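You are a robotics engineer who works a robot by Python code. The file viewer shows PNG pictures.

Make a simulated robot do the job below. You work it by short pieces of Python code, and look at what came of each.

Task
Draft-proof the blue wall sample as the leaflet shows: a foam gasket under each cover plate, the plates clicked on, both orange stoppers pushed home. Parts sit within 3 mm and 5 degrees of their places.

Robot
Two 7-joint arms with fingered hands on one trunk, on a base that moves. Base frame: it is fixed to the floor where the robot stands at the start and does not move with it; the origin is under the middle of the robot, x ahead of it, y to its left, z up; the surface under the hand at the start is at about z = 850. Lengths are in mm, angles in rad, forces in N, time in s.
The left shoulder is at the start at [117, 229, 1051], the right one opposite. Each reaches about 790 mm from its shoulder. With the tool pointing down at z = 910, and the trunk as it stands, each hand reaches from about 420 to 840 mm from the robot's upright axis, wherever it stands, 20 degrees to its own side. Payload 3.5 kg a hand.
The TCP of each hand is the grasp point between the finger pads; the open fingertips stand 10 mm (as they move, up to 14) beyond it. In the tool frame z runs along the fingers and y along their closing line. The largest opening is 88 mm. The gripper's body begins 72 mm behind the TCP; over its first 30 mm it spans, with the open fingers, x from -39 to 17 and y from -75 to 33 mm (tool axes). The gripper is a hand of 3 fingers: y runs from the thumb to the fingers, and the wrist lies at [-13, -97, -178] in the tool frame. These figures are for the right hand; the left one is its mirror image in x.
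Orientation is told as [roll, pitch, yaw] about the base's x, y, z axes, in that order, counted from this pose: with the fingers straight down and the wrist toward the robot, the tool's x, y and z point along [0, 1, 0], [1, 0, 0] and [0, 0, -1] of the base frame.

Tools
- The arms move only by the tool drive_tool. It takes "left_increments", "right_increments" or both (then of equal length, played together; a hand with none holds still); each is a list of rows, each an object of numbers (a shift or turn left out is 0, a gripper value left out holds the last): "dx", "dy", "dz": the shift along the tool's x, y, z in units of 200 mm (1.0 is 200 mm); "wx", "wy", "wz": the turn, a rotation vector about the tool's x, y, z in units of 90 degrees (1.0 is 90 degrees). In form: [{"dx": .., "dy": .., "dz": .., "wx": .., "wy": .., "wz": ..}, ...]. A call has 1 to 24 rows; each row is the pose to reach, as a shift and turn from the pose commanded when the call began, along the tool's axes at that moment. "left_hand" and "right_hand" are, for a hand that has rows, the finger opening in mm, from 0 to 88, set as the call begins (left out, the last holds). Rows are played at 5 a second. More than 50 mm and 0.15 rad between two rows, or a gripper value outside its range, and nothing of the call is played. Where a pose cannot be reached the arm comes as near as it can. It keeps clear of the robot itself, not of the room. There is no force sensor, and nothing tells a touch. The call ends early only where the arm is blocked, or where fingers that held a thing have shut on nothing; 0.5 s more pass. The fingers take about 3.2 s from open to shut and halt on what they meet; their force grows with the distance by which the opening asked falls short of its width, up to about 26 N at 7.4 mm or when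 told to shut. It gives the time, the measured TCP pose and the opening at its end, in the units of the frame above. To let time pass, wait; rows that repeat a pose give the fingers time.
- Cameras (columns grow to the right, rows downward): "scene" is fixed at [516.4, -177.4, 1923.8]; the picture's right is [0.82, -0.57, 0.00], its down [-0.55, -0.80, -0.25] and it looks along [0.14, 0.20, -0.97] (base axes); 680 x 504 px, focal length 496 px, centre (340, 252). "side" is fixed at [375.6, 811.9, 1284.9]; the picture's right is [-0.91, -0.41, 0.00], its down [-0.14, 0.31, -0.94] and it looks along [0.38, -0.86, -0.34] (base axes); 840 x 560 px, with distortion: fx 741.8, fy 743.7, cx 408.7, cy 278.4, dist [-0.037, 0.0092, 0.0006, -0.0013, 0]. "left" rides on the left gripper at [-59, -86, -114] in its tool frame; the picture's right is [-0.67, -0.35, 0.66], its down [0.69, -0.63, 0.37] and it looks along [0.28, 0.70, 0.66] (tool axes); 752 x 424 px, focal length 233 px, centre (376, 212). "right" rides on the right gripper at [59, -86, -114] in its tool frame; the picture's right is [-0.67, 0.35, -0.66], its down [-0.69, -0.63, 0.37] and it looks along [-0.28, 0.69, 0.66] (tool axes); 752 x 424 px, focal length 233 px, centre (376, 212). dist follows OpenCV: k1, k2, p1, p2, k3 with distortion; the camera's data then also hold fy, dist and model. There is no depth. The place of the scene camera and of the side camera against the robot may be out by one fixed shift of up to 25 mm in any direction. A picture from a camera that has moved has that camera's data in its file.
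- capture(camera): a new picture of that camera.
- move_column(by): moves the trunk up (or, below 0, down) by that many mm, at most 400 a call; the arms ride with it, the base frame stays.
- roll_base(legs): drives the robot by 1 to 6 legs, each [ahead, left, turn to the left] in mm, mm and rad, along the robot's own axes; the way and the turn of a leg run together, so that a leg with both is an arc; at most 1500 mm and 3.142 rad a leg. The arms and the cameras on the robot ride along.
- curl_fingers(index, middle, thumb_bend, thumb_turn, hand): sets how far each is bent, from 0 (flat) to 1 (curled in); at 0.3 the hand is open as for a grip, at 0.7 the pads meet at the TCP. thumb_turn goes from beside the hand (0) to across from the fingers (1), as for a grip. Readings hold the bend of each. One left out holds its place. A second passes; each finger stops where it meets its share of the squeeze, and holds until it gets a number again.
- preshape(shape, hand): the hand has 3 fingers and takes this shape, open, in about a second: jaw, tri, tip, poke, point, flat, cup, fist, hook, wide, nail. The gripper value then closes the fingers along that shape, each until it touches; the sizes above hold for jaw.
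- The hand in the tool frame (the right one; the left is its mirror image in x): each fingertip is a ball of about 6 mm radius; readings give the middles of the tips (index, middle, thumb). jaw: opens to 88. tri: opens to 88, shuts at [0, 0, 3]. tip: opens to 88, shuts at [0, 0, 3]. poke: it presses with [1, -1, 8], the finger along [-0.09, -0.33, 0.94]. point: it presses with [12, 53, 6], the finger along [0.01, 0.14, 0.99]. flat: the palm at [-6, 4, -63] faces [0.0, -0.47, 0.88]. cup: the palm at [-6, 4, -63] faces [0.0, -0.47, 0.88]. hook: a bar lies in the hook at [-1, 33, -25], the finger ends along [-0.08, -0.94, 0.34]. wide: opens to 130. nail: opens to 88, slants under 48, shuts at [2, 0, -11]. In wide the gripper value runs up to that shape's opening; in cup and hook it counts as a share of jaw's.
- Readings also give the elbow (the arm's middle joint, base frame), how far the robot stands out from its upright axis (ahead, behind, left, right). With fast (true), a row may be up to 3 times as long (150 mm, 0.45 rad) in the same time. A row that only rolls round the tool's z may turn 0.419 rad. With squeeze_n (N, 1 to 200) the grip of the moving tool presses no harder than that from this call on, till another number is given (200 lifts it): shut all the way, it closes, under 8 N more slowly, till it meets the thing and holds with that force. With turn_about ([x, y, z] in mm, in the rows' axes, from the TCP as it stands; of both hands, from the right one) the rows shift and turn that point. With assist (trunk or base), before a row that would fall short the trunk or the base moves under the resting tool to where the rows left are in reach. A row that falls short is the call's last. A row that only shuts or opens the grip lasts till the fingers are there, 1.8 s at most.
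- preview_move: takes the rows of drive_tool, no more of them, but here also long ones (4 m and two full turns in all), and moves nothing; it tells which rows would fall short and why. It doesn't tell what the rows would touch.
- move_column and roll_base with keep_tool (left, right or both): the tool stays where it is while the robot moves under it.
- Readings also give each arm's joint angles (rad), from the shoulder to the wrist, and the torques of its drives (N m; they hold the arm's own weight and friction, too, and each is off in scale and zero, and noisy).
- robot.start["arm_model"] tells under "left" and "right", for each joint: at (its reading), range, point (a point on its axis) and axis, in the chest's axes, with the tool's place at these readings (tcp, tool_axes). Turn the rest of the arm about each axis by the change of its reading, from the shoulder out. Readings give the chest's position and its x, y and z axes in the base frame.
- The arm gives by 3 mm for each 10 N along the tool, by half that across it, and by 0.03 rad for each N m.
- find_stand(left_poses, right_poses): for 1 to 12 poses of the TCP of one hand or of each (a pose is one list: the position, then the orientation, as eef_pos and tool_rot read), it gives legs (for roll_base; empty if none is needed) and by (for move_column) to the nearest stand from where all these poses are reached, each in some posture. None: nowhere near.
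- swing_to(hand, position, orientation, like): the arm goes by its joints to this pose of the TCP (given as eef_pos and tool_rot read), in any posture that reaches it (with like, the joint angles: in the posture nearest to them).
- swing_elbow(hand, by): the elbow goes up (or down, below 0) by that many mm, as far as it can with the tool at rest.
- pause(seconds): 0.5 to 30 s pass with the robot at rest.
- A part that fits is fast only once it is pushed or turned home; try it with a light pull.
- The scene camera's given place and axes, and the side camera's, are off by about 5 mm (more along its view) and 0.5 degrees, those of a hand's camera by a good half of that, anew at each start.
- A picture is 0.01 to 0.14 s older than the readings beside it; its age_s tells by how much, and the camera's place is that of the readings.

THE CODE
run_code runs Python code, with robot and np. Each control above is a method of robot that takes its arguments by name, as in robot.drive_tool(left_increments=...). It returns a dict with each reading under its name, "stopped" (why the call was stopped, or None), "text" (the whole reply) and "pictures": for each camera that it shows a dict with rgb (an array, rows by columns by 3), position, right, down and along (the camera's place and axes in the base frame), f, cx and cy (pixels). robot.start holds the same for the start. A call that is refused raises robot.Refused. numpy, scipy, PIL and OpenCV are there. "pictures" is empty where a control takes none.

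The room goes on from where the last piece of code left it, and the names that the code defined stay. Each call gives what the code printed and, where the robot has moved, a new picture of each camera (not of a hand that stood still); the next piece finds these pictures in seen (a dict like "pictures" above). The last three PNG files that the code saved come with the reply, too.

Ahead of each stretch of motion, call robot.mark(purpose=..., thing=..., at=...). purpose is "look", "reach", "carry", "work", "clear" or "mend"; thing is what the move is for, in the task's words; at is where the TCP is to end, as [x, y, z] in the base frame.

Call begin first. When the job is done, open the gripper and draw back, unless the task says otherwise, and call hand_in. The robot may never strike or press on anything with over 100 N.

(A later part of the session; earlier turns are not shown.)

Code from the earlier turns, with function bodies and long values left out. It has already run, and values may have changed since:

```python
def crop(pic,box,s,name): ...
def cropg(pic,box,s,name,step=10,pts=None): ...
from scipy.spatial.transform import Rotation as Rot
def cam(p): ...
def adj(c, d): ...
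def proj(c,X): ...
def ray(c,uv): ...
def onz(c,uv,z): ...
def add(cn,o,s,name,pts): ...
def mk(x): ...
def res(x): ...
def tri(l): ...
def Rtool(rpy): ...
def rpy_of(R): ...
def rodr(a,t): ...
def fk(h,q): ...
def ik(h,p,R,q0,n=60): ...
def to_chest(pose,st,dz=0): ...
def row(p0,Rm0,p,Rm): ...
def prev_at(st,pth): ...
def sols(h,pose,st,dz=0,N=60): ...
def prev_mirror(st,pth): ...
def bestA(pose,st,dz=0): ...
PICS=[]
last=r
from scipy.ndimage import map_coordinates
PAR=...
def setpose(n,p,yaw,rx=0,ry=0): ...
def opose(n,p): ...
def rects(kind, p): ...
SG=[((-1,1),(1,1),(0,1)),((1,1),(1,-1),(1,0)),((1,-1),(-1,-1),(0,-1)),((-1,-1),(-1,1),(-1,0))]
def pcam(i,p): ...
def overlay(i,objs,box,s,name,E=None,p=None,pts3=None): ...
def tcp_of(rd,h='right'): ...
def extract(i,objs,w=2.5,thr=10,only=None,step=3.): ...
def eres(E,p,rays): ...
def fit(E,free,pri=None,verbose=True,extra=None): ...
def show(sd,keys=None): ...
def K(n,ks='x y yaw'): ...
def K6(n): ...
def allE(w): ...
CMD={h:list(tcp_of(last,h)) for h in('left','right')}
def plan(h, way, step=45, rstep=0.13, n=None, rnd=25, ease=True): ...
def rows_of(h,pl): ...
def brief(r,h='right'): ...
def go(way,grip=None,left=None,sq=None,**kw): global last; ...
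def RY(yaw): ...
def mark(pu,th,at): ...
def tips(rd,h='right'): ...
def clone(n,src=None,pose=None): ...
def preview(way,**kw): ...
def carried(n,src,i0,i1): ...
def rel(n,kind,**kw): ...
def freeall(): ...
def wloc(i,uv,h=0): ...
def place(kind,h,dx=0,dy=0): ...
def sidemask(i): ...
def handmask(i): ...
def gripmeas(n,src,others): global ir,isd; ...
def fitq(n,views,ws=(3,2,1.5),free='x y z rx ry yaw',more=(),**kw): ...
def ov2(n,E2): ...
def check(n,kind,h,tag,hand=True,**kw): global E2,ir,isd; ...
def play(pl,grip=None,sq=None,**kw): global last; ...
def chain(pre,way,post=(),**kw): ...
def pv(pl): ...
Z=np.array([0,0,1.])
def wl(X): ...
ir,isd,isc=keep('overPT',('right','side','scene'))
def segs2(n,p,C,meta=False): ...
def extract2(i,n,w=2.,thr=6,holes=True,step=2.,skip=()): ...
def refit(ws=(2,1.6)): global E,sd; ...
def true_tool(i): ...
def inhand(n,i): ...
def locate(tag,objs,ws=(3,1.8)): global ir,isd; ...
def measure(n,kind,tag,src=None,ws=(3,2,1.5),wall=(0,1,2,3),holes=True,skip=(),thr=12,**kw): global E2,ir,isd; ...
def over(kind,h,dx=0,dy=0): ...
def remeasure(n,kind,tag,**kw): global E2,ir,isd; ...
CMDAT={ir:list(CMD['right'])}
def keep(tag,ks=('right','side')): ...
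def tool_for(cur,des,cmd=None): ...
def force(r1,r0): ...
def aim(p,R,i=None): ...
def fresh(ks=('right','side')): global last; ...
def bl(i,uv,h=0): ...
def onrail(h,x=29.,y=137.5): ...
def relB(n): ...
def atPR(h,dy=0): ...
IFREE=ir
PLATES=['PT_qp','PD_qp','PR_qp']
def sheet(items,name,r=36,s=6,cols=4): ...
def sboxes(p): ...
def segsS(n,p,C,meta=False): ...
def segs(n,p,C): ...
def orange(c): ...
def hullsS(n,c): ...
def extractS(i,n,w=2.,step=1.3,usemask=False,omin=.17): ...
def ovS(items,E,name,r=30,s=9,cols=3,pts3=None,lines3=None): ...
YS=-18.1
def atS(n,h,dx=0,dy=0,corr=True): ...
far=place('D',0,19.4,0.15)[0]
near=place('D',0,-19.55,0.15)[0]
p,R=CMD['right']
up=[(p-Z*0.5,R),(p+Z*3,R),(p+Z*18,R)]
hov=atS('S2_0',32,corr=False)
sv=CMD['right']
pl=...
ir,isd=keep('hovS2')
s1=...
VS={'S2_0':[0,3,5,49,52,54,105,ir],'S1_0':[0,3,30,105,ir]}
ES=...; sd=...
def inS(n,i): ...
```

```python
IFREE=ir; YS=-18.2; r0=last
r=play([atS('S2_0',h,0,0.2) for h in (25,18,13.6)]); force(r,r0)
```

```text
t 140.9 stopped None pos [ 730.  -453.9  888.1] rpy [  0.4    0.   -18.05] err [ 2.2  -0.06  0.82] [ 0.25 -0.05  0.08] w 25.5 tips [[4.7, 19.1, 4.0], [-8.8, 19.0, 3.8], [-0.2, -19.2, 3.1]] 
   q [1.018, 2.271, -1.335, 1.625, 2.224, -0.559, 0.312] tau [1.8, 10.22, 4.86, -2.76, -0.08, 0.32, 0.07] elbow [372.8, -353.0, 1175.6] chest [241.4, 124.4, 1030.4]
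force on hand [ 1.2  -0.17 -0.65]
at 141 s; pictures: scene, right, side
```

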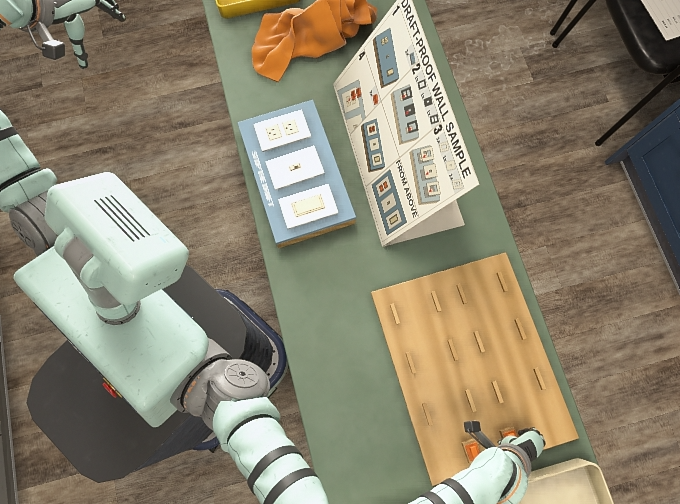

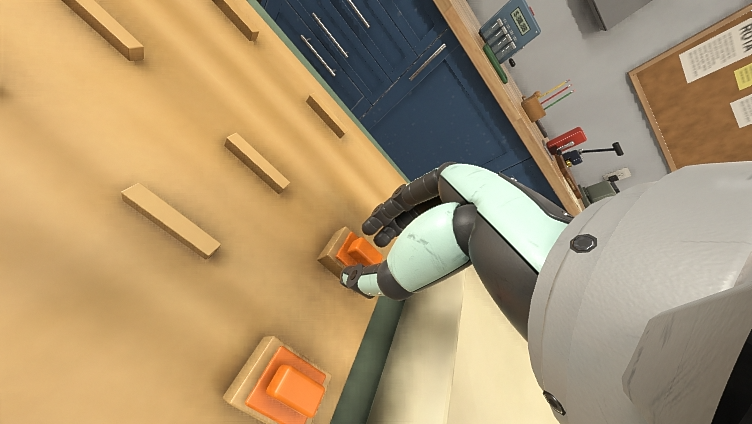

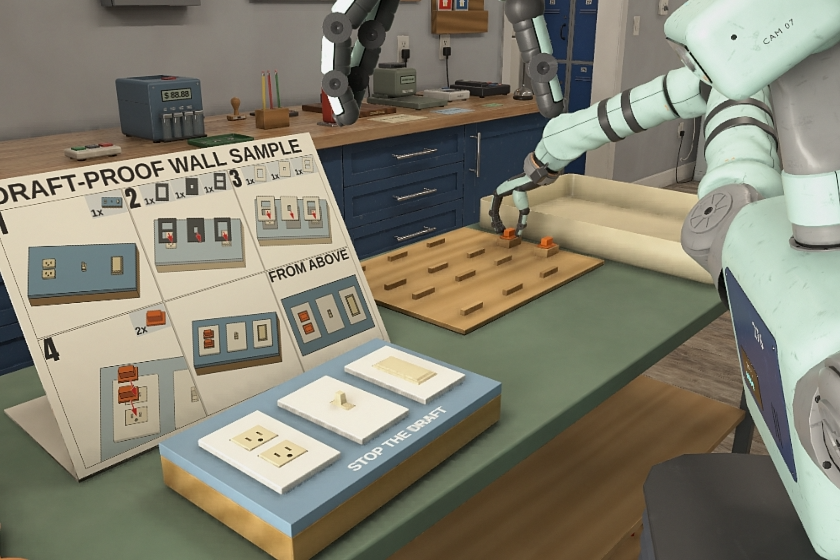

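```python
def locS(tag,objs,ws=(3,1.8)):
    global ir,isd,ES
    ir,isd=keep(tag)
    for w in ws:
        ES=extract(ir,['B'],w)+[e for n in objs for e in extractS(ir,n,w)]; s1=fit(ES,K6(f'pic{ir}'),pri={f'pic{ir}.{j}':(0,.8) for j in range(3)},verbose=False)
    show(s1)
locS('atS2',['S1_0','S2_0']); inS('S2_0',ir); print(true_tool(ir)[0],CMDAT[ir][0])
ovS([(ir,'S2_0',40),(isd,'S2_0',25)],ES,'a.png',r=40,s=10,pts3=tips(last))
```

```text
pic126 0=0.06(0.24) 1=1.39(0.27) 2=-0.66(0.14) 3=0.01(0.09) 4=-0.03(0.08) 5=-0.09(0.06)
S2_0 in tool [-2.34  0.1  14.14] rot [-0.44 -0.02 -0.11]
[ 727.48 -454.57  887.25] [ 727.8  -453.84  887.28]
at 141 s; pictures: a.png
```

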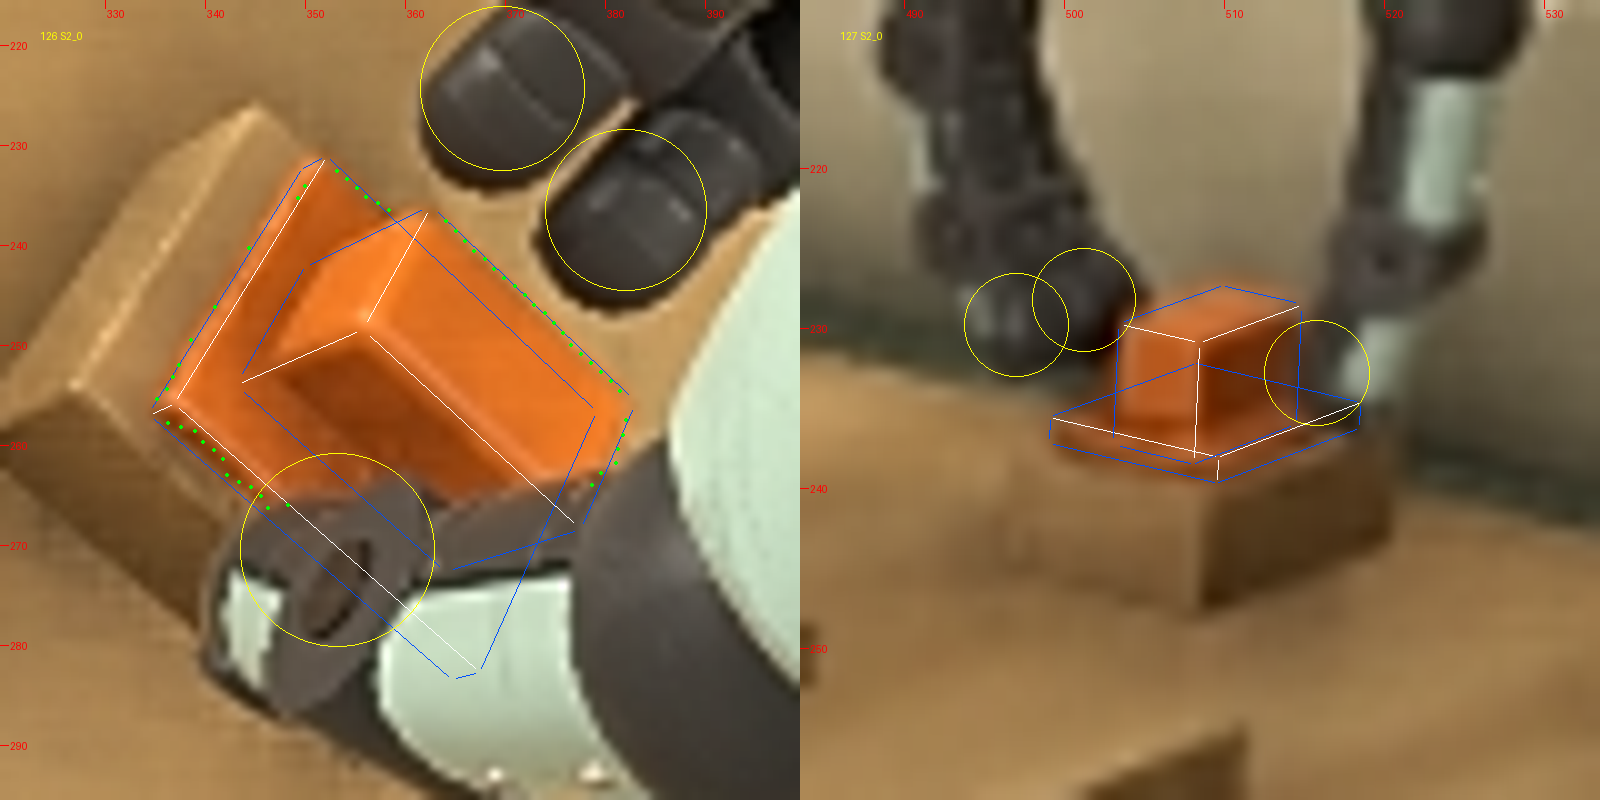

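```python
IFREE=ir; r0=last
p,R=CMD['right']; g=(p-Z*0.7,R)
r1=play([g,g],grip=0,sq=12); force(r1,r0)
if last['right_gripper_width']>13: r1=play([g])
mark('carry','first orange stopper',far+Z*22)
r2=play([(g[0]+Z*h,R) for h in (3,9,16,23)]); force(r2,r0)
```

```text
t 142.4 stopped None pos [ 729.5 -454.   889.3] rpy [  0.29  -0.11 -18.05] err [ 1.7  -0.16  2.72] [ 0.11 -0.12  0.08] w 6.8 tips [[3.7, 8.2, 3.1], [-8.9, 12.1, 5.6], [-0.1, -10.8, 2.2]] 
   q [1.018, 2.269, -1.335, 1.625, 2.218, -0.553, 0.312] tau [1.59, 9.39, 3.25, -2.04, 0.0, -0.36, 0.02] elbow [375.2, -354.8, 1176.4] chest [241.7, 124.6, 1030.4]
force on hand [ 2.35 -0.86  2.07]
t 143.6 stopped None pos [ 728.7 -452.1  910.3] rpy [  0.29  -0.06 -18.11] err [0.9  1.74 0.72] [ 0.12 -0.07  0.02] w 7.2 tips [[3.7, 8.2, 3.1], [-10.2, 11.0, 3.7], [-0.3, -11.0, 2.8]] 
   q [1.031, 2.297, -1.293, 1.614, 2.257, -0.635, 0.321] tau [2.59, 10.34, 4.94, -2.72, 0.0, 0.34, 0.03] elbow [369.1, -353.3, 1179.5] chest [241.4, 124.4, 1030.4]
force on hand [ 0.2  -0.71 -0.92]
at 144 s; pictures: scene, right, side
```

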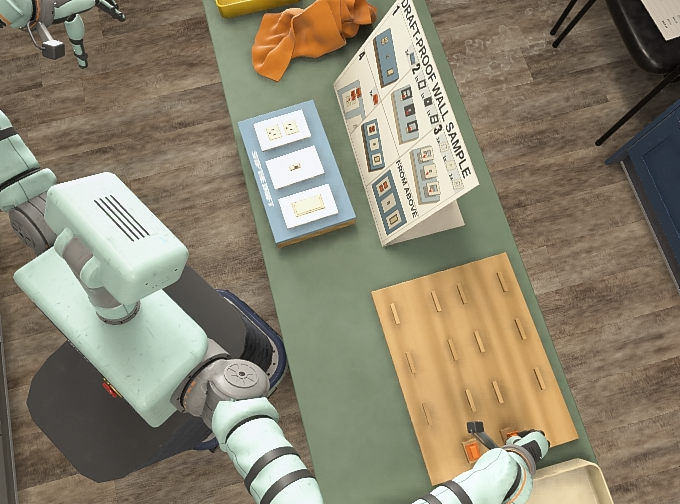

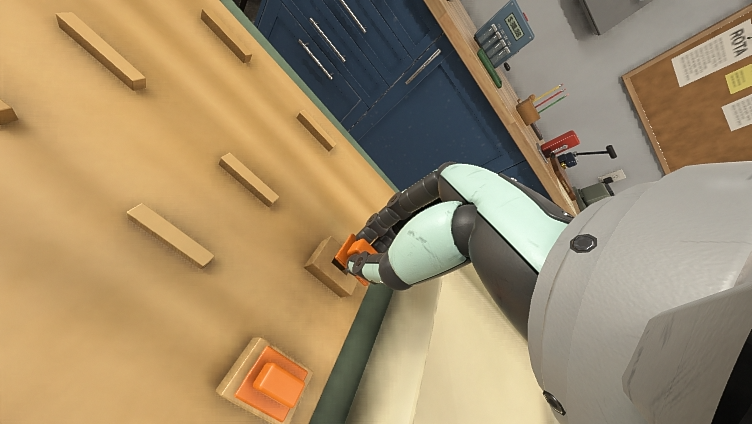

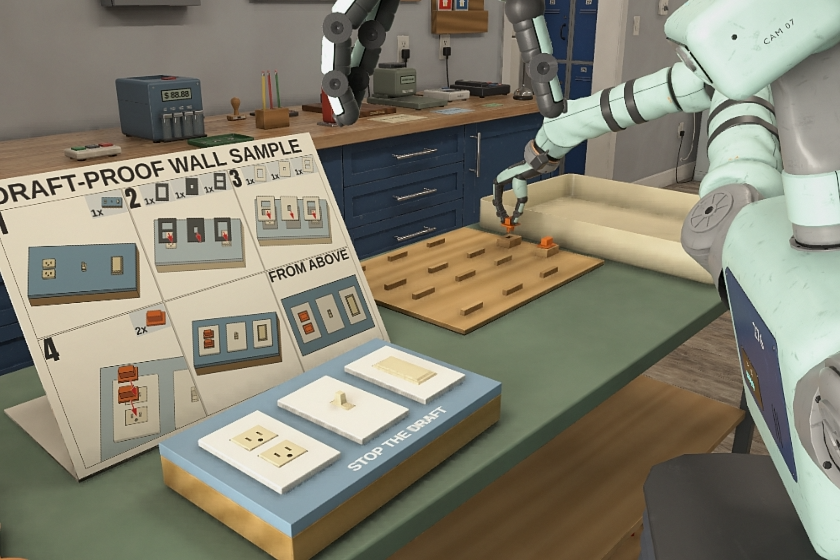

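```python
def fitS(n,views,ws=(3,2,1.5),free='x y z rx ry yaw',pri=None,more=()):
    for w in ws:
        E=[e for i in views for e in extractS(i,n,w)]; s=fit(E,K(n,free)+list(more),pri=pri,verbose=(w==ws[-1]))
    return E,s
def priS(n,st=1.5,sr=2.): return {**{f'{n}.{k}':(PAR[f'{n}.{k}'],st) for k in 'xyz'},**{f'{n}.{k}':(PAR[f'{n}.{k}'],sr) for k in ('rx','ry','yaw')}}
i0=ir; locS('liftS2',['S1_0']); carried('S2_h','S2_0',i0,ir)
ES,s2=fitS('S2_h',[ir,isd],pri=priS('S2_h')); show(s2); inS('S2_h',ir)
ovS([(ir,'S2_h',40),(isd,'S2_h',25)],ES,'a.png',r=40,s=10)
u=proj(pcam(isd,PAR),opose('S2_h',PAR)[0]).astype(int); cropg(PICS[isd][2],(u[0]-30,u[1]-25,u[0]+30,u[1]+30),16,'b.png')
```

```text
pic128 0=0.41(0.28) 1=0.12(0.40) 2=0.43(0.27) 3=-0.03(0.10) 4=-0.01(0.09) 5=-0.03(0.08)
n 62 median |r| 0.188 >1px 0.097
S2_h x=725.35(0.27) y=-456.43(0.28) z=895.68(0.38) rx=0.98(1.33) ry=0.13(1.10) yaw=-19.76(0.97)
S2_h in tool [-3.59 -1.23 13.88] rot [ 0.63  0.16 -1.65]
at 144 s; pictures: a.png, b.png
```

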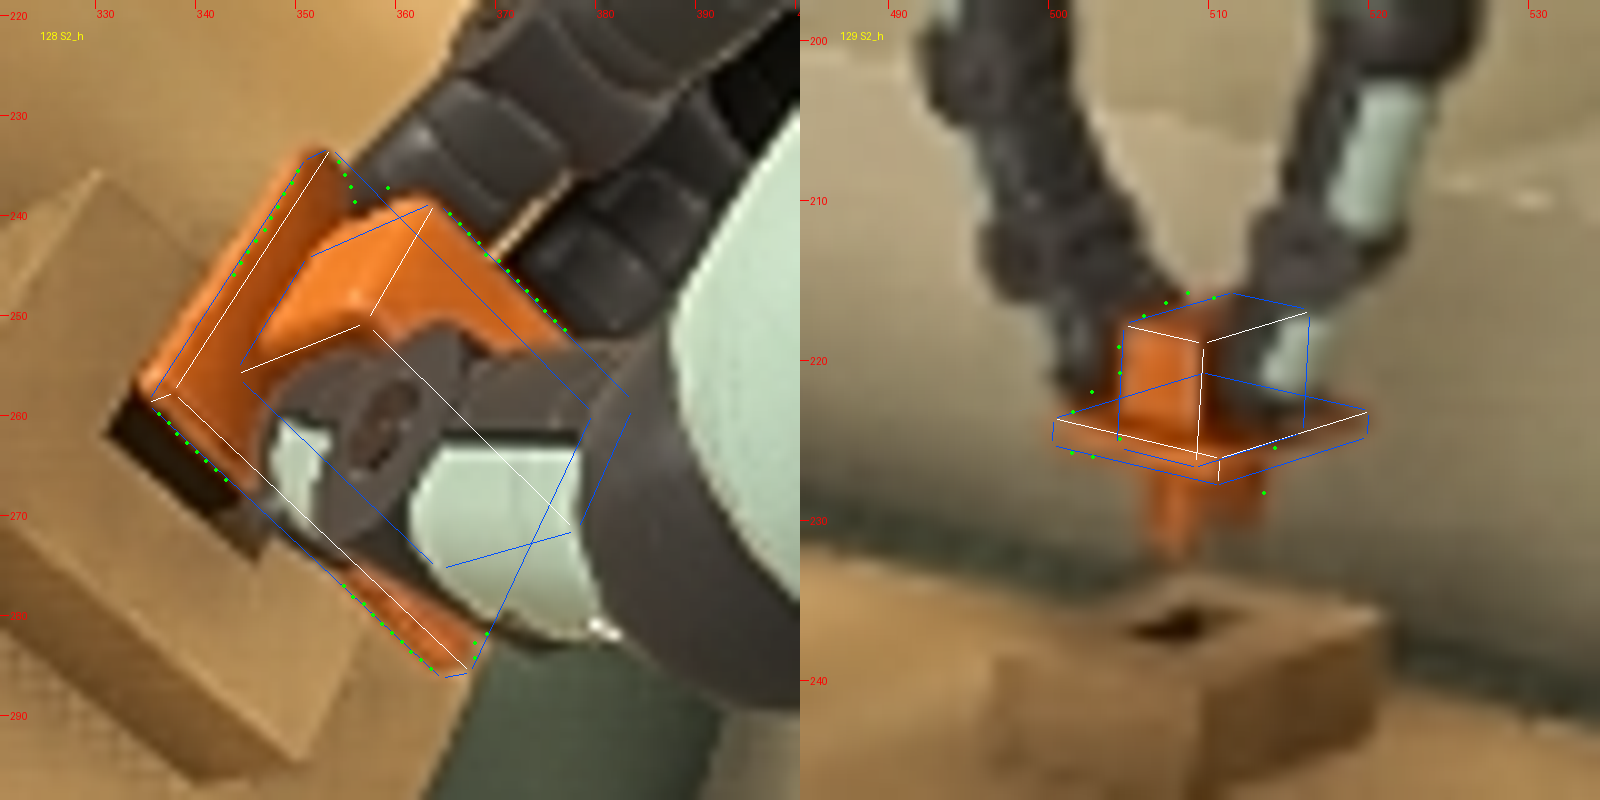

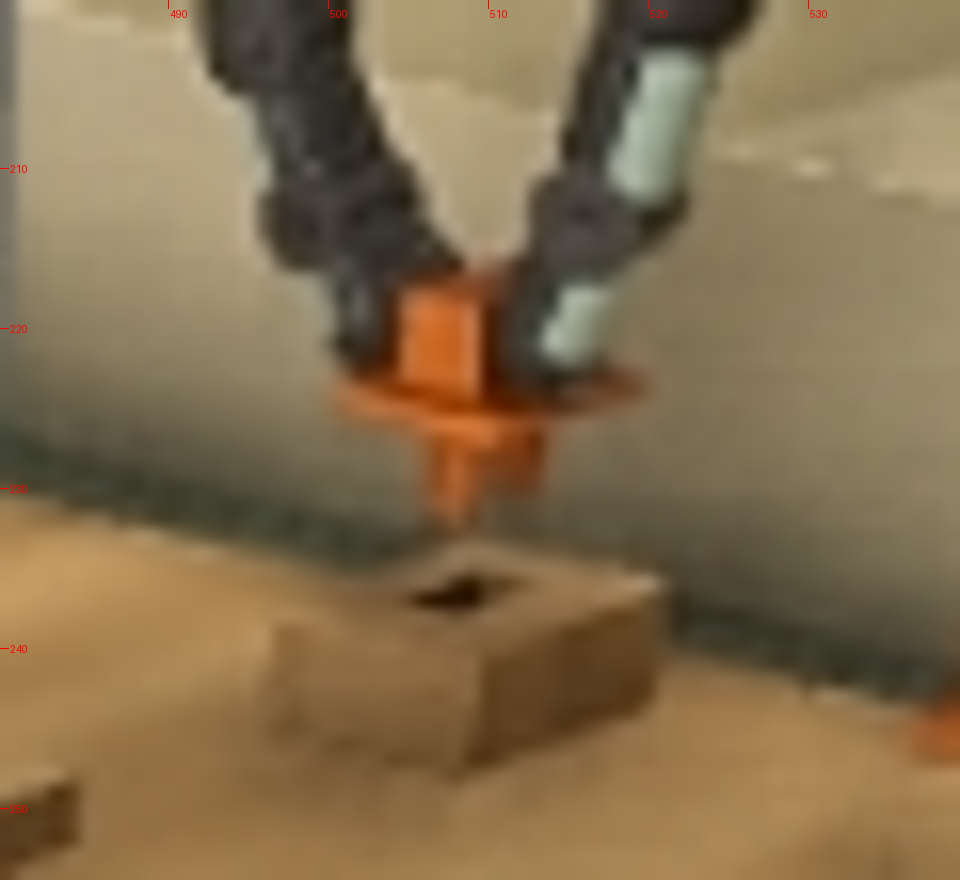

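```python
tt=true_tool(ir); t,Rs=opose('S2_h',PAR)
cur=(tt[0]+tt[1]@np.array([-2.8,-1.0,13.8]),tt[1]@RY(0).T@Rot.from_euler('z',-1.2,degrees=True).as_matrix())
FAR=dict(dx=19.4,dy=0.15); NEAR=dict(dx=-19.55,dy=0.15)
hov=tool_for(cur,place('D',27,**FAR),cmd=tt)
p,R=CMD['right']
pl=chain([(p+np.array([0,5,14.]),R)],[(p+np.array([-3,50,42.]),R),([712,-10,962],RY(-17)),(np.r_[hov[0][:2]+[-5,-80],958],hov[1]),(np.r_[hov[0][:2]+[-1,-12],950],hov[1]),(hov[0]+Z*5,hov[1])],post=[hov],rnd=22,step=44)
print(np.array([x[0] for x in pl]).round(0))
if pv(pl+[(hov[0]-Z*25,hov[1])]): play(pl)
```

```text
[[ 728. -449.  924.]
 [ 727. -431.  935.]
 [ 725. -393.  951.]
 [ 723. -351.  953.]
 [ 722. -309.  954.]
 [ 720. -266.  955.]
 [ 719. -224.  956.]
 [ 718. -182.  957.]
 [ 716. -139.  959.]
 [ 715.  -97.  960.]
 [ 713.  -55.  961.]
 [ 713.  -12.  962.]
 [ 715.   30.  961.]
 [ 718.   72.  961.]
 [ 721.  114.  960.]
 [ 723.  157.  960.]
 [ 726.  199.  959.]
 [ 729.  241.  958.]
 [ 732.  283.  956.]
 [ 735.  325.  950.]
 [ 736.  344.  943.]
 [ 736.  344.  938.]]
23 every row is in reach
t 150.1 stopped None pos [735.8 345.3 939.1] rpy [  0.11  -0.34 -14.73] err [-0.14  0.94  1.18] [ 0.02 -0.36 -0.09] w 6.1 tips [[5.0, 8.9, 3.7], [-8.4, 9.9, 4.2], [0.9, -10.2, 2.2]] 
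   q [2.159, 0.236, -1.395, 1.105, 1.932, -2.107, 2.487] tau [14.77, 5.54, 4.96, -1.48, -0.36, -0.24, 0.01] elbow [600.3, 68.2, 1113.1] chest [240.9, 126.9, 1031.4]
at 150 s; pictures: scene, right, side
```

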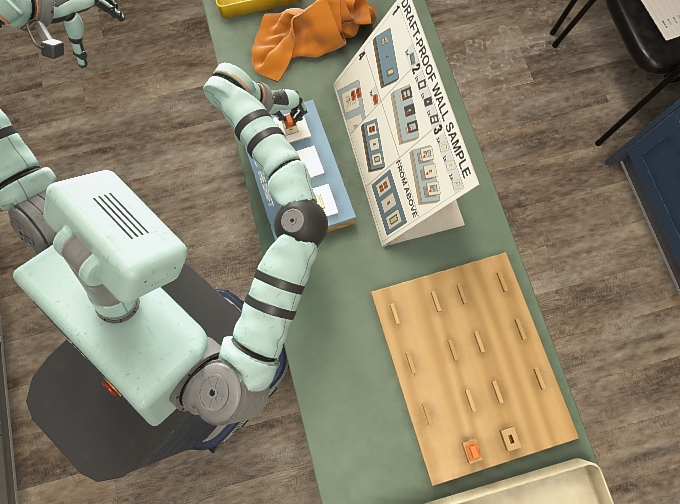

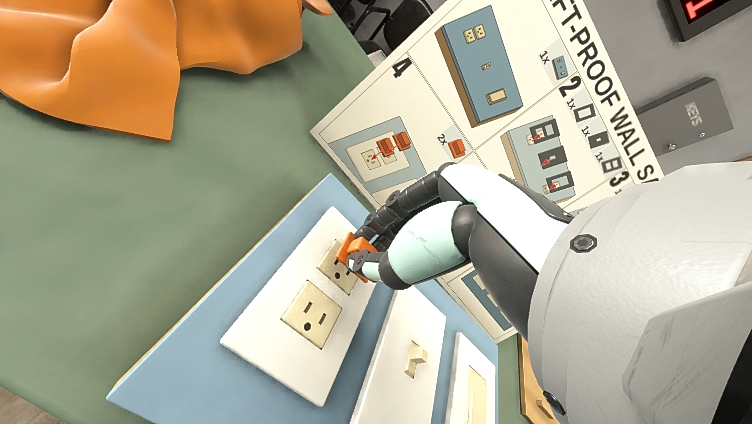

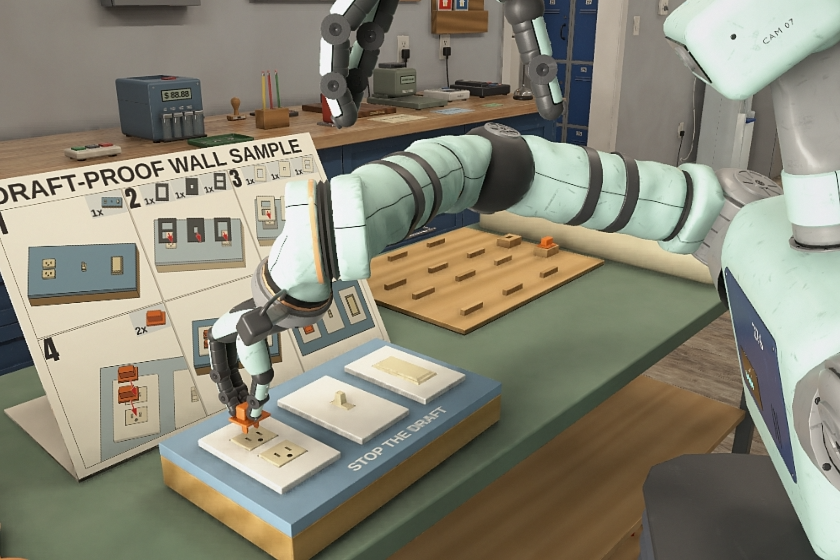

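```python
def wallpic(tag,more=()):
    global ir,isd,isc,EW
    ir,isd,isc=keep(tag,('right','side','scene'))
    for w in (3,1.8):
        EW=extract(ir,['W'],w,only={'W':[0,1,2,3]})+[e for m in PLATES for e in extract2(ir,m,w,thr=12,holes=False)]+[e for m in more for e in extractS(ir,m,w)]
        s1=fit(EW,K6(f'pic{ir}'),pri={f'pic{ir}.{j}':(0,.8) for j in range(3)},verbose=(w<2))
    show(s1)
def prongs(n,L=12.,wd=3.1,col=(0,255,255)):
    t,R=opose(n,PAR); return [(np.array([[-wd,y,0],[-wd,y,-L],[wd,y,-L],[wd,y,0]])@R.T+t,col) for y in(-6.35,6.35)]
def slots(**kw):
    t,R=place('D',8.6,**kw); return [(np.array([[-4,y-1,0],[-4,y+1,0],[4,y+1,0],[4,y-1,0],[-4,y-1,0]])@R.T+t,(255,0,255)) for y in(-6.35,6.35)]
i0=ir; wallpic('hovS2w'); carried('S2_h','S2_h',i0,ir); rel('S2_h','D',**FAR)
ES,s2=fitS('S2_h',[ir,isd],pri=priS('S2_h',2,3)); show(s2); inS('S2_h',ir); rel('S2_h','D',**FAR)
ovS([(ir,'S2_h',45),(isd,'S2_h',36)],ES,'a.png',r=45,s=10,lines3=prongs('S2_h')+slots(**FAR)+slots(**NEAR))
cropg(PICS[isd][2],(215,390,310,470),14,'b.png'); cropg(PICS[ir][2],(270,220,400,355),9,'c.png')
```

```text
n 421 median |r| 0.31 >1px 0.245
pic130 0=-0.49(0.28) 1=0.62(0.30) 2=0.97(0.14) 3=-0.06(0.07) 4=0.02(0.07) 5=-0.03(0.05)
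S2_h rel. to place [-0.43 -0.66 27.98] rot [ 0.77 -0.28 -0.52]
n 96 median |r| 0.407 >1px 0.177
S2_h x=734.68(0.23) y=343.67(0.31) z=925.33(0.28) rx=7.75(0.78) ry=4.56(0.85) yaw=-8.94(0.95)
S2_h in tool [-1.13 -0.84 13.67] rot [7.67 5.01 5.76]
S2_h rel. to place [-0.08  1.81 28.21] rot [7.75 4.56 6.9 ]
at 150 s; pictures: a.png, b.png, c.png
```

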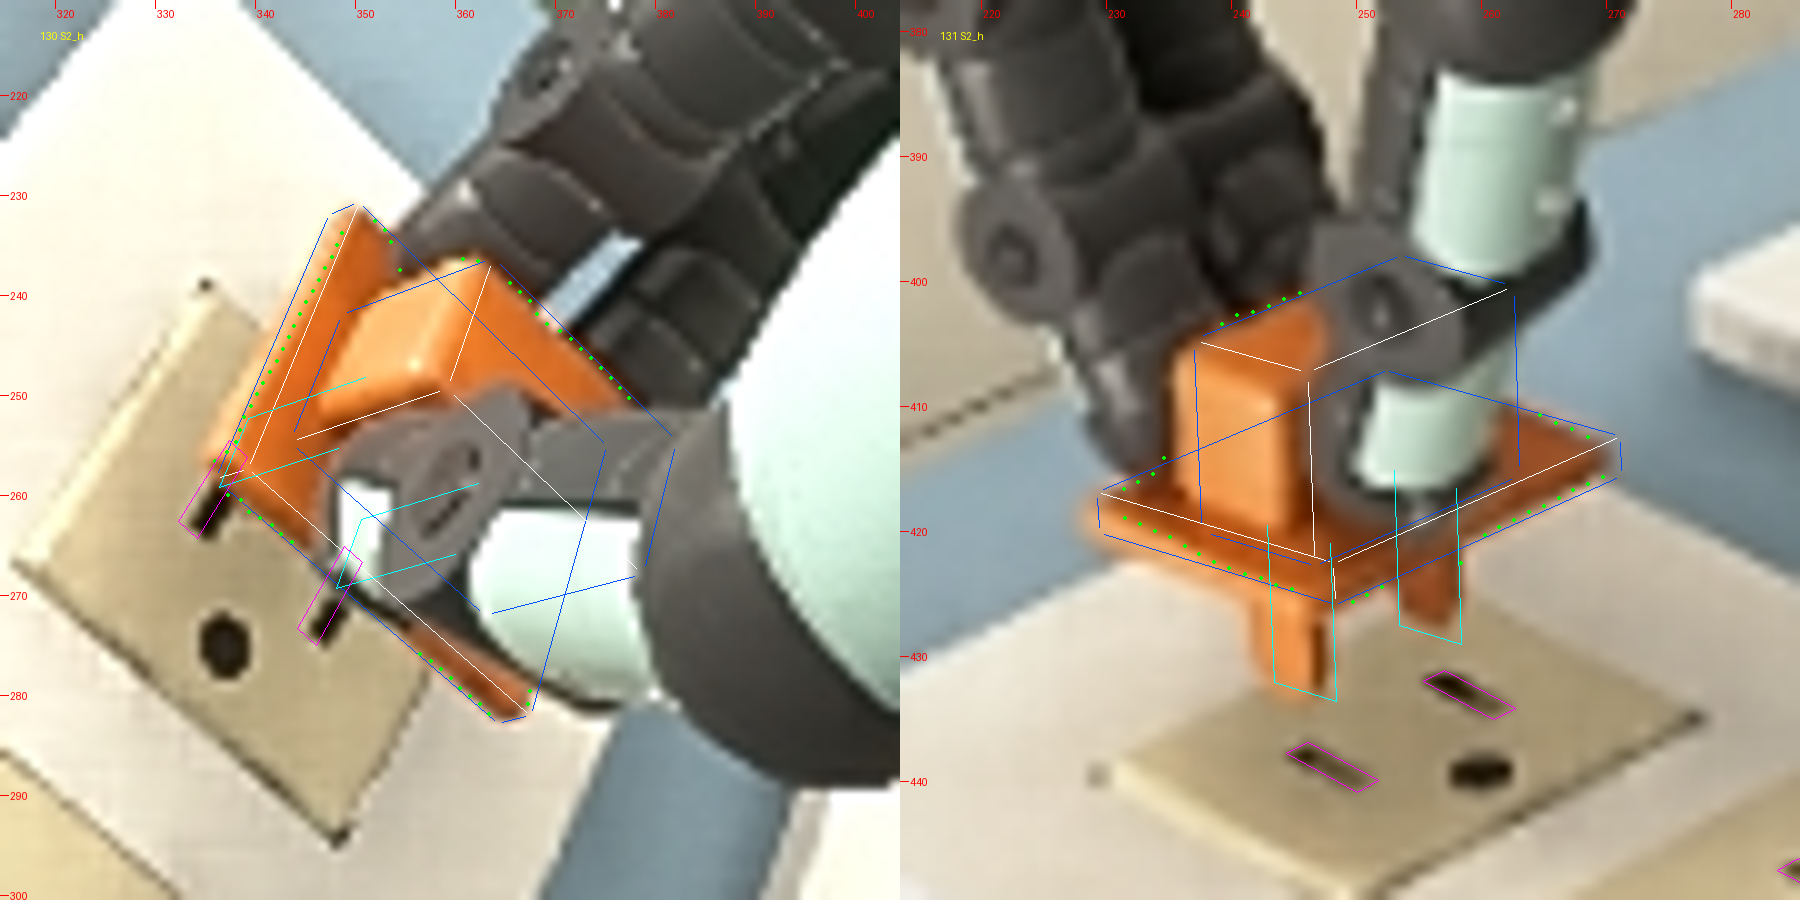

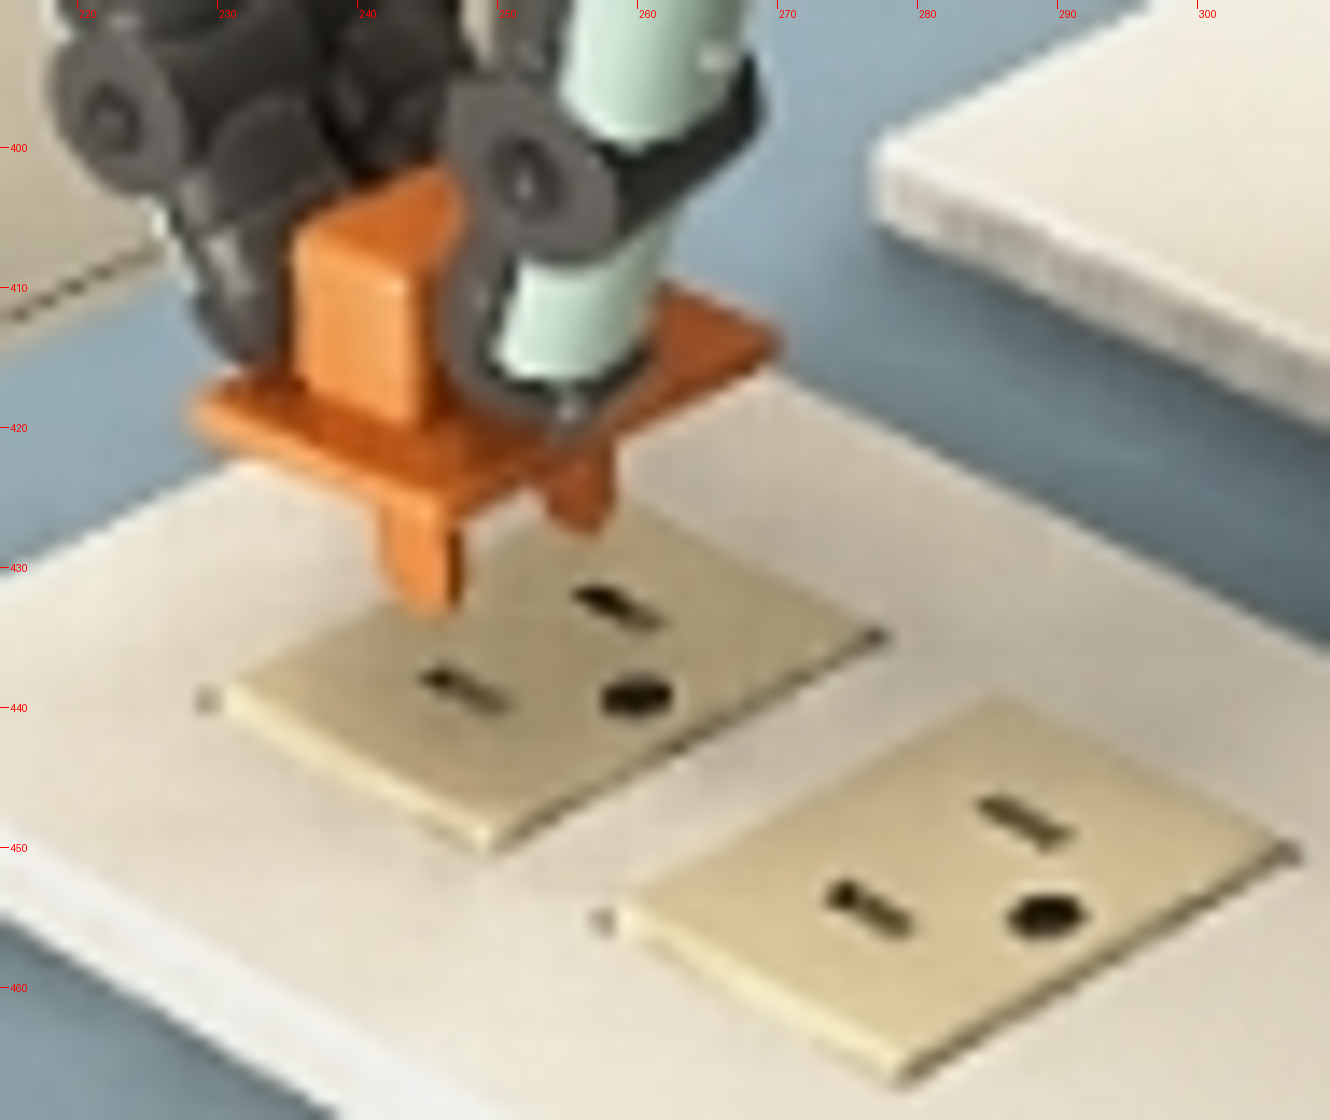

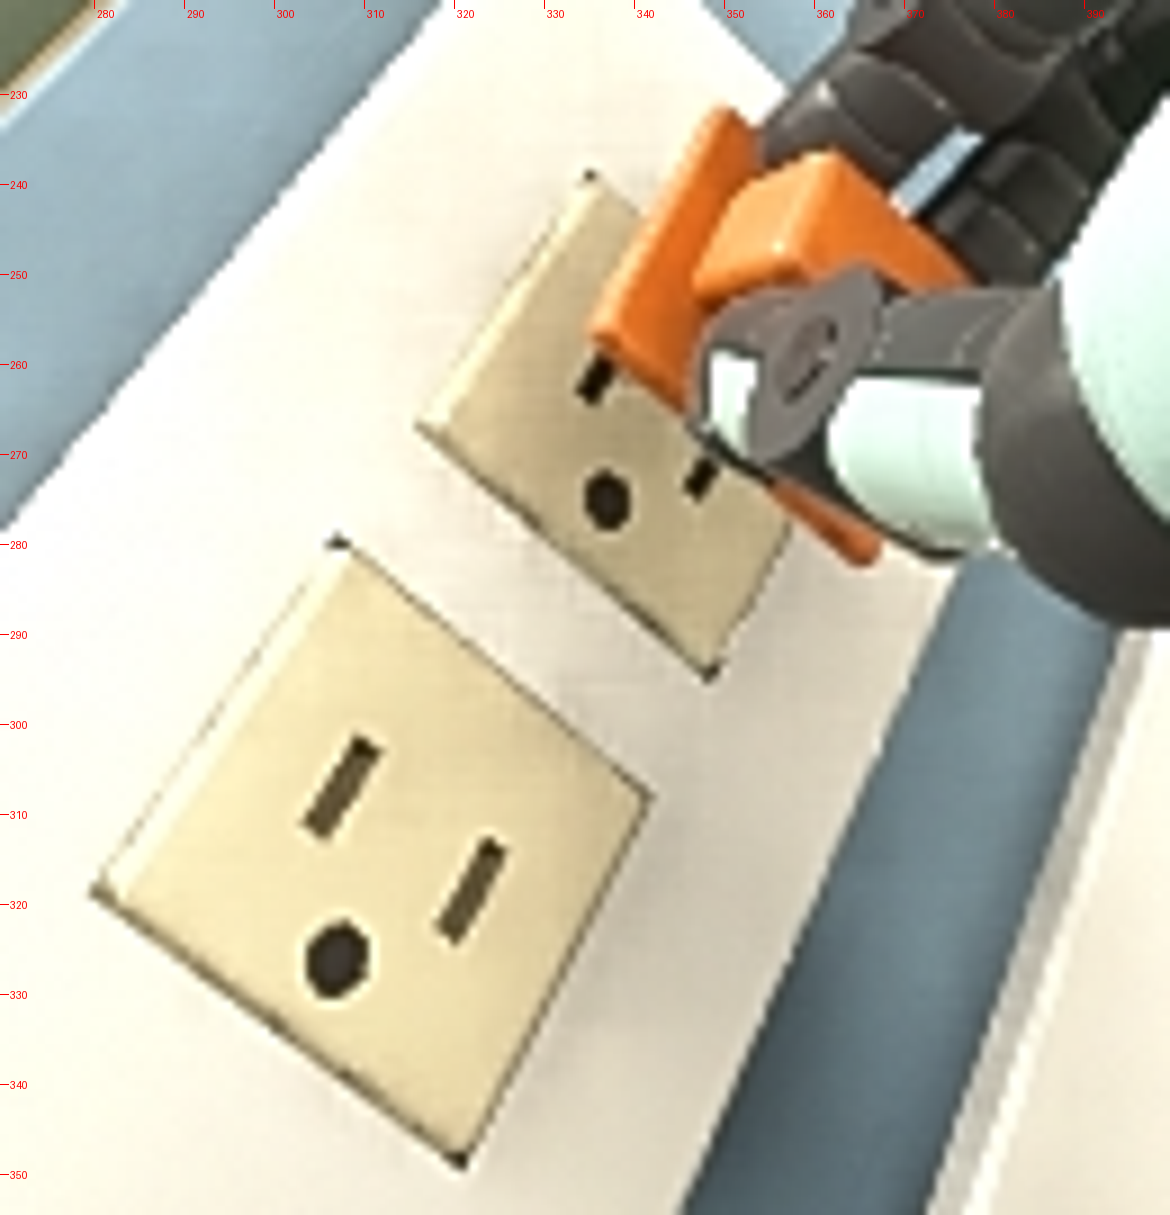

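```python
from scipy.optimize import least_squares
tW,RW=opose('W',PAR)
def blob(i,X,rx,ry):
    c=pcam(i,PAR); img=PICS[i][2]['rgb'].astype(float)@[.3,.59,.11]; X=np.array(X,float)
    for it in range(3):
        gx,gy=np.meshgrid(np.arange(-rx,rx+.01,.15),np.arange(-ry,ry+.01,.15)); P=np.stack([gx+X[0],gy+X[1],gx*0+X[2]],-1)
        U=proj(c,P@RW.T+tW)-.5; v=map_coordinates(img,[U[...,1],U[...,0]],order=3)
        b=np.r_[v[0],v[-1],v[:,0],v[:,-1]]; bg=np.median(b)
        if b.min()<.72*bg and it==2: return None
        wv=np.clip((bg*.8-v)/(bg*.12),0,1)
        if wv.sum()<50: return None
        X=np.array([(wv*P[...,0]).sum()/wv.sum(),(wv*P[...,1]).sum()/wv.sum(),X[2]])
    return proj(c,RW@X+tW),X
FID0={'nL':[-19.35,101.7,8.6],'nR':[-19.35,89,8.6],'nG':[-27.6,95.3,8.6],'fL':[19.6,101.7,8.6],'fR':[19.6,89,8.6],'fG':[11.4,95.3,8.6]}
def fb(i,k,F=FID0): return blob(i,F[k],*((4.2,4.2) if k[1]=='G' else (5.8,3.0)))
for k in FID0:
    for i in (96,98,100,102,105,125,isd,ir):
        b=fb(i,k)
        if b is not None: print(k,i,PICS[i][1],b[1][:2])
overlay(ir,['W']+PLATES,(90,160,510,424),3.6,'a.png',EW)
```

```text
nL 96 right [-19.22 101.67]
nL 98 right [-19.23 101.73]
nL 100 right [-19.27 101.74]
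nL 102 right [-19.09 101.68]
nL 105 side [-19.25 101.69]
nL 125 side [-19.26 101.69]
nL 131 side [-19.18 101.67]
nL 130 right [-19.42 100.69]
nR 96 right [-19.3   88.97]
nR 98 right [-19.23  88.96]
nR 100 right [-19.23  88.97]
nR 102 right [-19.26  88.99]
nR 105 side [-19.33  88.9 ]
nR 125 side [-19.34  88.9 ]
nR 131 side [-19.21  88.88]
nR 130 right [-19.46  87.98]
nG 96 right [-28.49  95.35]
nG 98 right [-28.43  95.38]
nG 100 right [-28.49  95.42]
nG 102 right [-28.46  95.39]
nG 105 side [-28.42  95.18]
nG 125 side [-28.42  95.18]
nG 131 side [-28.41  95.17]
nG 130 right [-28.47  94.31]
fL 102 right [ 18.05 101.67]
fL 105 side [ 19.84 101.82]
fL 125 side [ 19.86 101.82]
fL 131 side [ 20.11 101.84]
fR 105 side [20.26 89.05]
fR 125 side [20.24 89.04]
fR 131 side [20.21 89.08]
fG 105 side [10.64 95.32]
fG 125 side [10.66 95.32]
fG 131 side [10.79 95.24]
fG 130 right [10.58 94.37]
at 150 s; pictures: a.png
```

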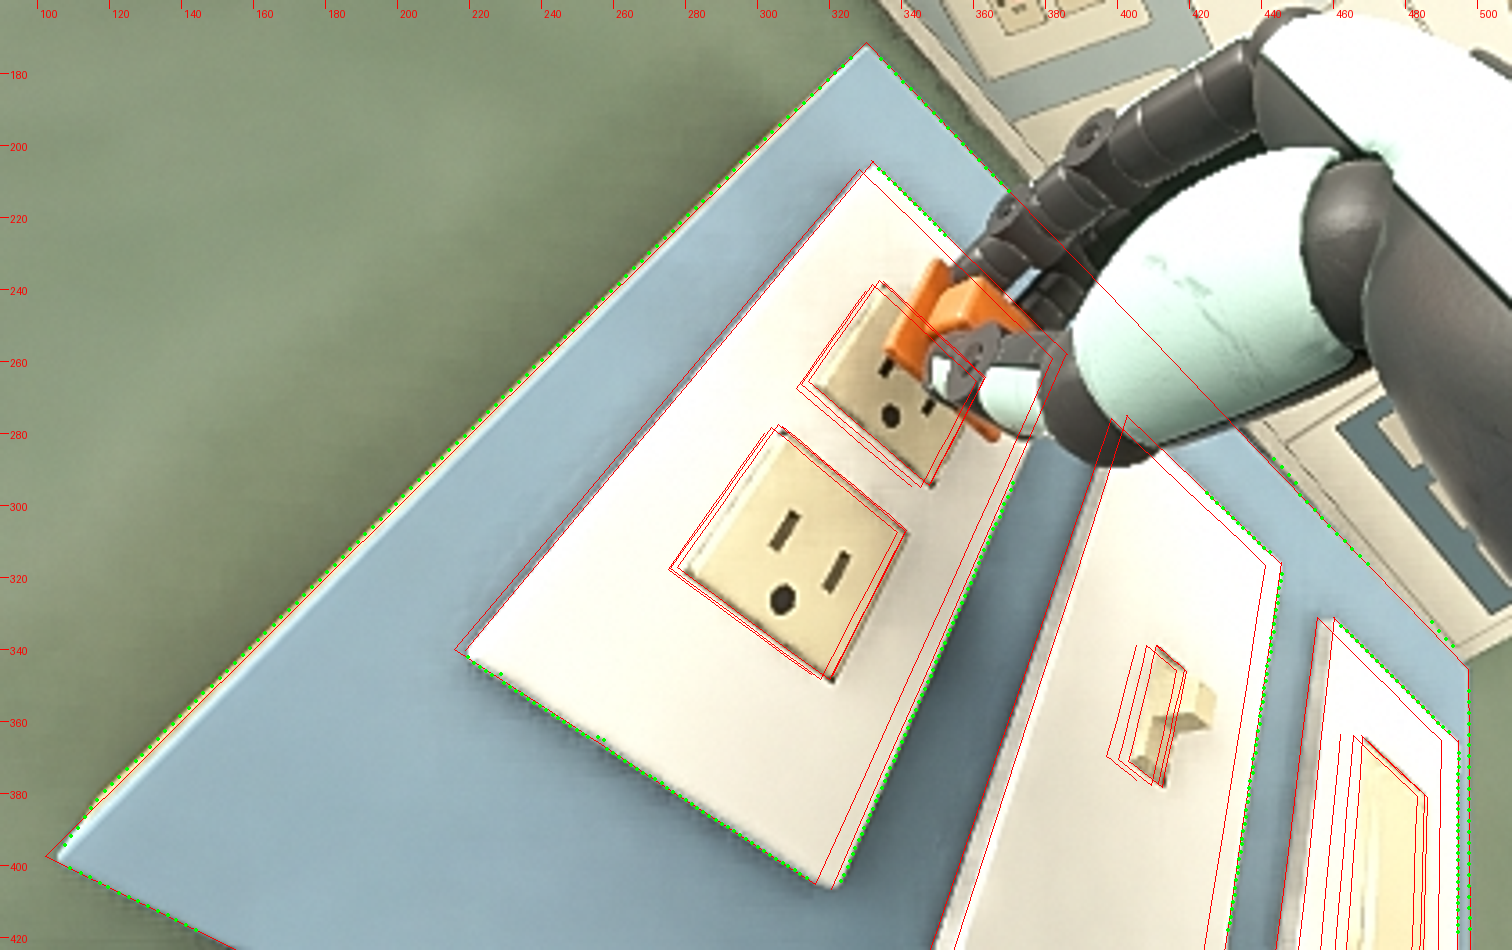

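```python
FID={'nL':[-19.25,101.68,8.6],'nR':[-19.25,88.97,8.6],'nG':[-28.44,95.3,8.6],'fL':[19.8,101.75,8.6],'fR':[19.8,89.04,8.6],'fG':[10.62,95.35,8.6]}
FAR=dict(dx=19.58,dy=0.18); NEAR=dict(dx=-19.45,dy=0.12)
WE=[j for j,(a,b,nn) in enumerate(SG) if nn[1]<=0]; print(WE)
def wallfit(i,fids=('nL','nR','nG','fG')):
    global EW
    for j in range(6): PAR[f'pic{i}.{j}']=0.
    for it,w in enumerate((3,2,1.5)):
        EW=extract(i,['W'],w,only={'W':WE})+[e for m in PLATES for e in extract2(i,m,w,thr=12,holes=False)]
        B=[(k,fb(i,k,FID)) for k in fids] if it else []; B=[(RW@FID[k]+tW,b[0]) for k,b in B if b is not None]
        ex=(lambda p:np.concatenate([(proj(pcam(i,p),X)-u)/.15 for X,u in B])) if B else None
        s1=fit(EW,K6(f'pic{i}'),pri={f'pic{i}.{j}':(0,1.) for j in range(3)},verbose=(it==2),extra=ex)
    show(s1); print({k:(None if fb(i,k,FID) is None else (fb(i,k,FID)[1]-FID[k])[:2].round(2).tolist()) for k in fids})
wallfit(ir)
# manual corners: (box,sx,sy,top)
def corner(p,box,sx,sy,top):
    if box=='f': return np.array([sx*(p['sfx']/2-.2),sy*(p['sfy']/2-.2),p['sft']-.2 if top else .2])
    return np.array([sx*(p['srx']/2-.3),sy*(p['sry']/2-.3),p['srh']-.3 if top else p['sft']])
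MP=[(isd,('f',1,1,1),(228.9,418.2)),(isd,('f',1,1,0),(228.7,420.3)),(isd,('f',-1,1,1),(246.4,425.0)),(isd,('f',-1,1,0),(246.8,427.5)),(isd,('f',-1,-1,1),(270.6,413.2)),(isd,('f',-1,-1,0),(270.7,415.4)),
(isd,('r',1,1,1),(236.2,406.8)),(isd,('r',-1,1,1),(244.1,410.2)),(isd,('r',-1,1,0),(244.9,420.6)),(isd,('r',1,1,0),(236.6,417.5)),
(ir,('f',1,1,1),(351.0,231.8)),(ir,('f',-1,1,0),(335.9,257.4)),(ir,('f',-1,-1,0),(366.2,282.7)),(ir,('r',1,1,1),(362.4,236.9)),(ir,('r',-1,1,1),(357.2,247.8)),(ir,('r',-1,1,0),(347.4,251.1))]
def fitpts(n,MP,dims=(),pr={}):
    free=K(n,'x y z rx ry yaw')+list(dims)
    def f(x):
        p=dict(PAR); p.update(zip(free,x)); t,R=opose(n,p)
        return np.r_[np.concatenate([(proj(pcam(i,p),t+R@corner(p,*c))-u)/.4 for i,c,u in MP]),[(p[k]-v[0])/v[1] for k,v in pr.items()]]
    s=least_squares(f,[PAR[k] for k in free],loss='soft_l1'); PAR.update(zip(free,map(float,s.x))); print('rms px',np.sqrt(np.mean(s.fun[:2*len(MP)]**2))*.4,{k:round(PAR[k],2) for k in dims})
SD='sfx sfy sft srx sry srh'.split()
fitpts('S2_h',MP,SD,{'sfx':(24,.4),'sfy':(30,.4)}); rel('S2_h','D',**FAR); inS('S2_h',ir)
ovS([(ir,'S2_h',45),(isd,'S2_h',36)],[],'a.png',r=45,s=10,lines3=prongs('S2_h')+slots(**FAR)+slots(**NEAR))
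ovS([(isc,'S2_h',20)],[],'b.png',r=45,s=10)
```

```text
[1, 2, 3]
n 312 median |r| 0.117 >1px 0.029
pic130 0=-1.08(0.15) 1=-0.70(0.22) 2=0.59(0.13) 3=0.09(0.07) 4=0.01(0.05) 5=-0.01(0.05)
{'nL': [-0.06, 0.03], 'nR': [-0.12, -0.01], 'nG': [0.05, 0.02], 'fG': [0.1, -0.01]}
rms px 0.35792626695873925 {'sfx': 23.45, 'sfy': 29.83, 'sft': 2.92, 'srx': 10.39, 'sry': 22.12, 'srh': 13.9}
S2_h rel. to place [ 0.69  2.32 28.57] rot [3.69 2.28 4.44]
S2_h in tool [-1.72  0.08 13.59] rot [3.65 2.63 3.4 ]
at 150 s; pictures: a.png, b.png
```

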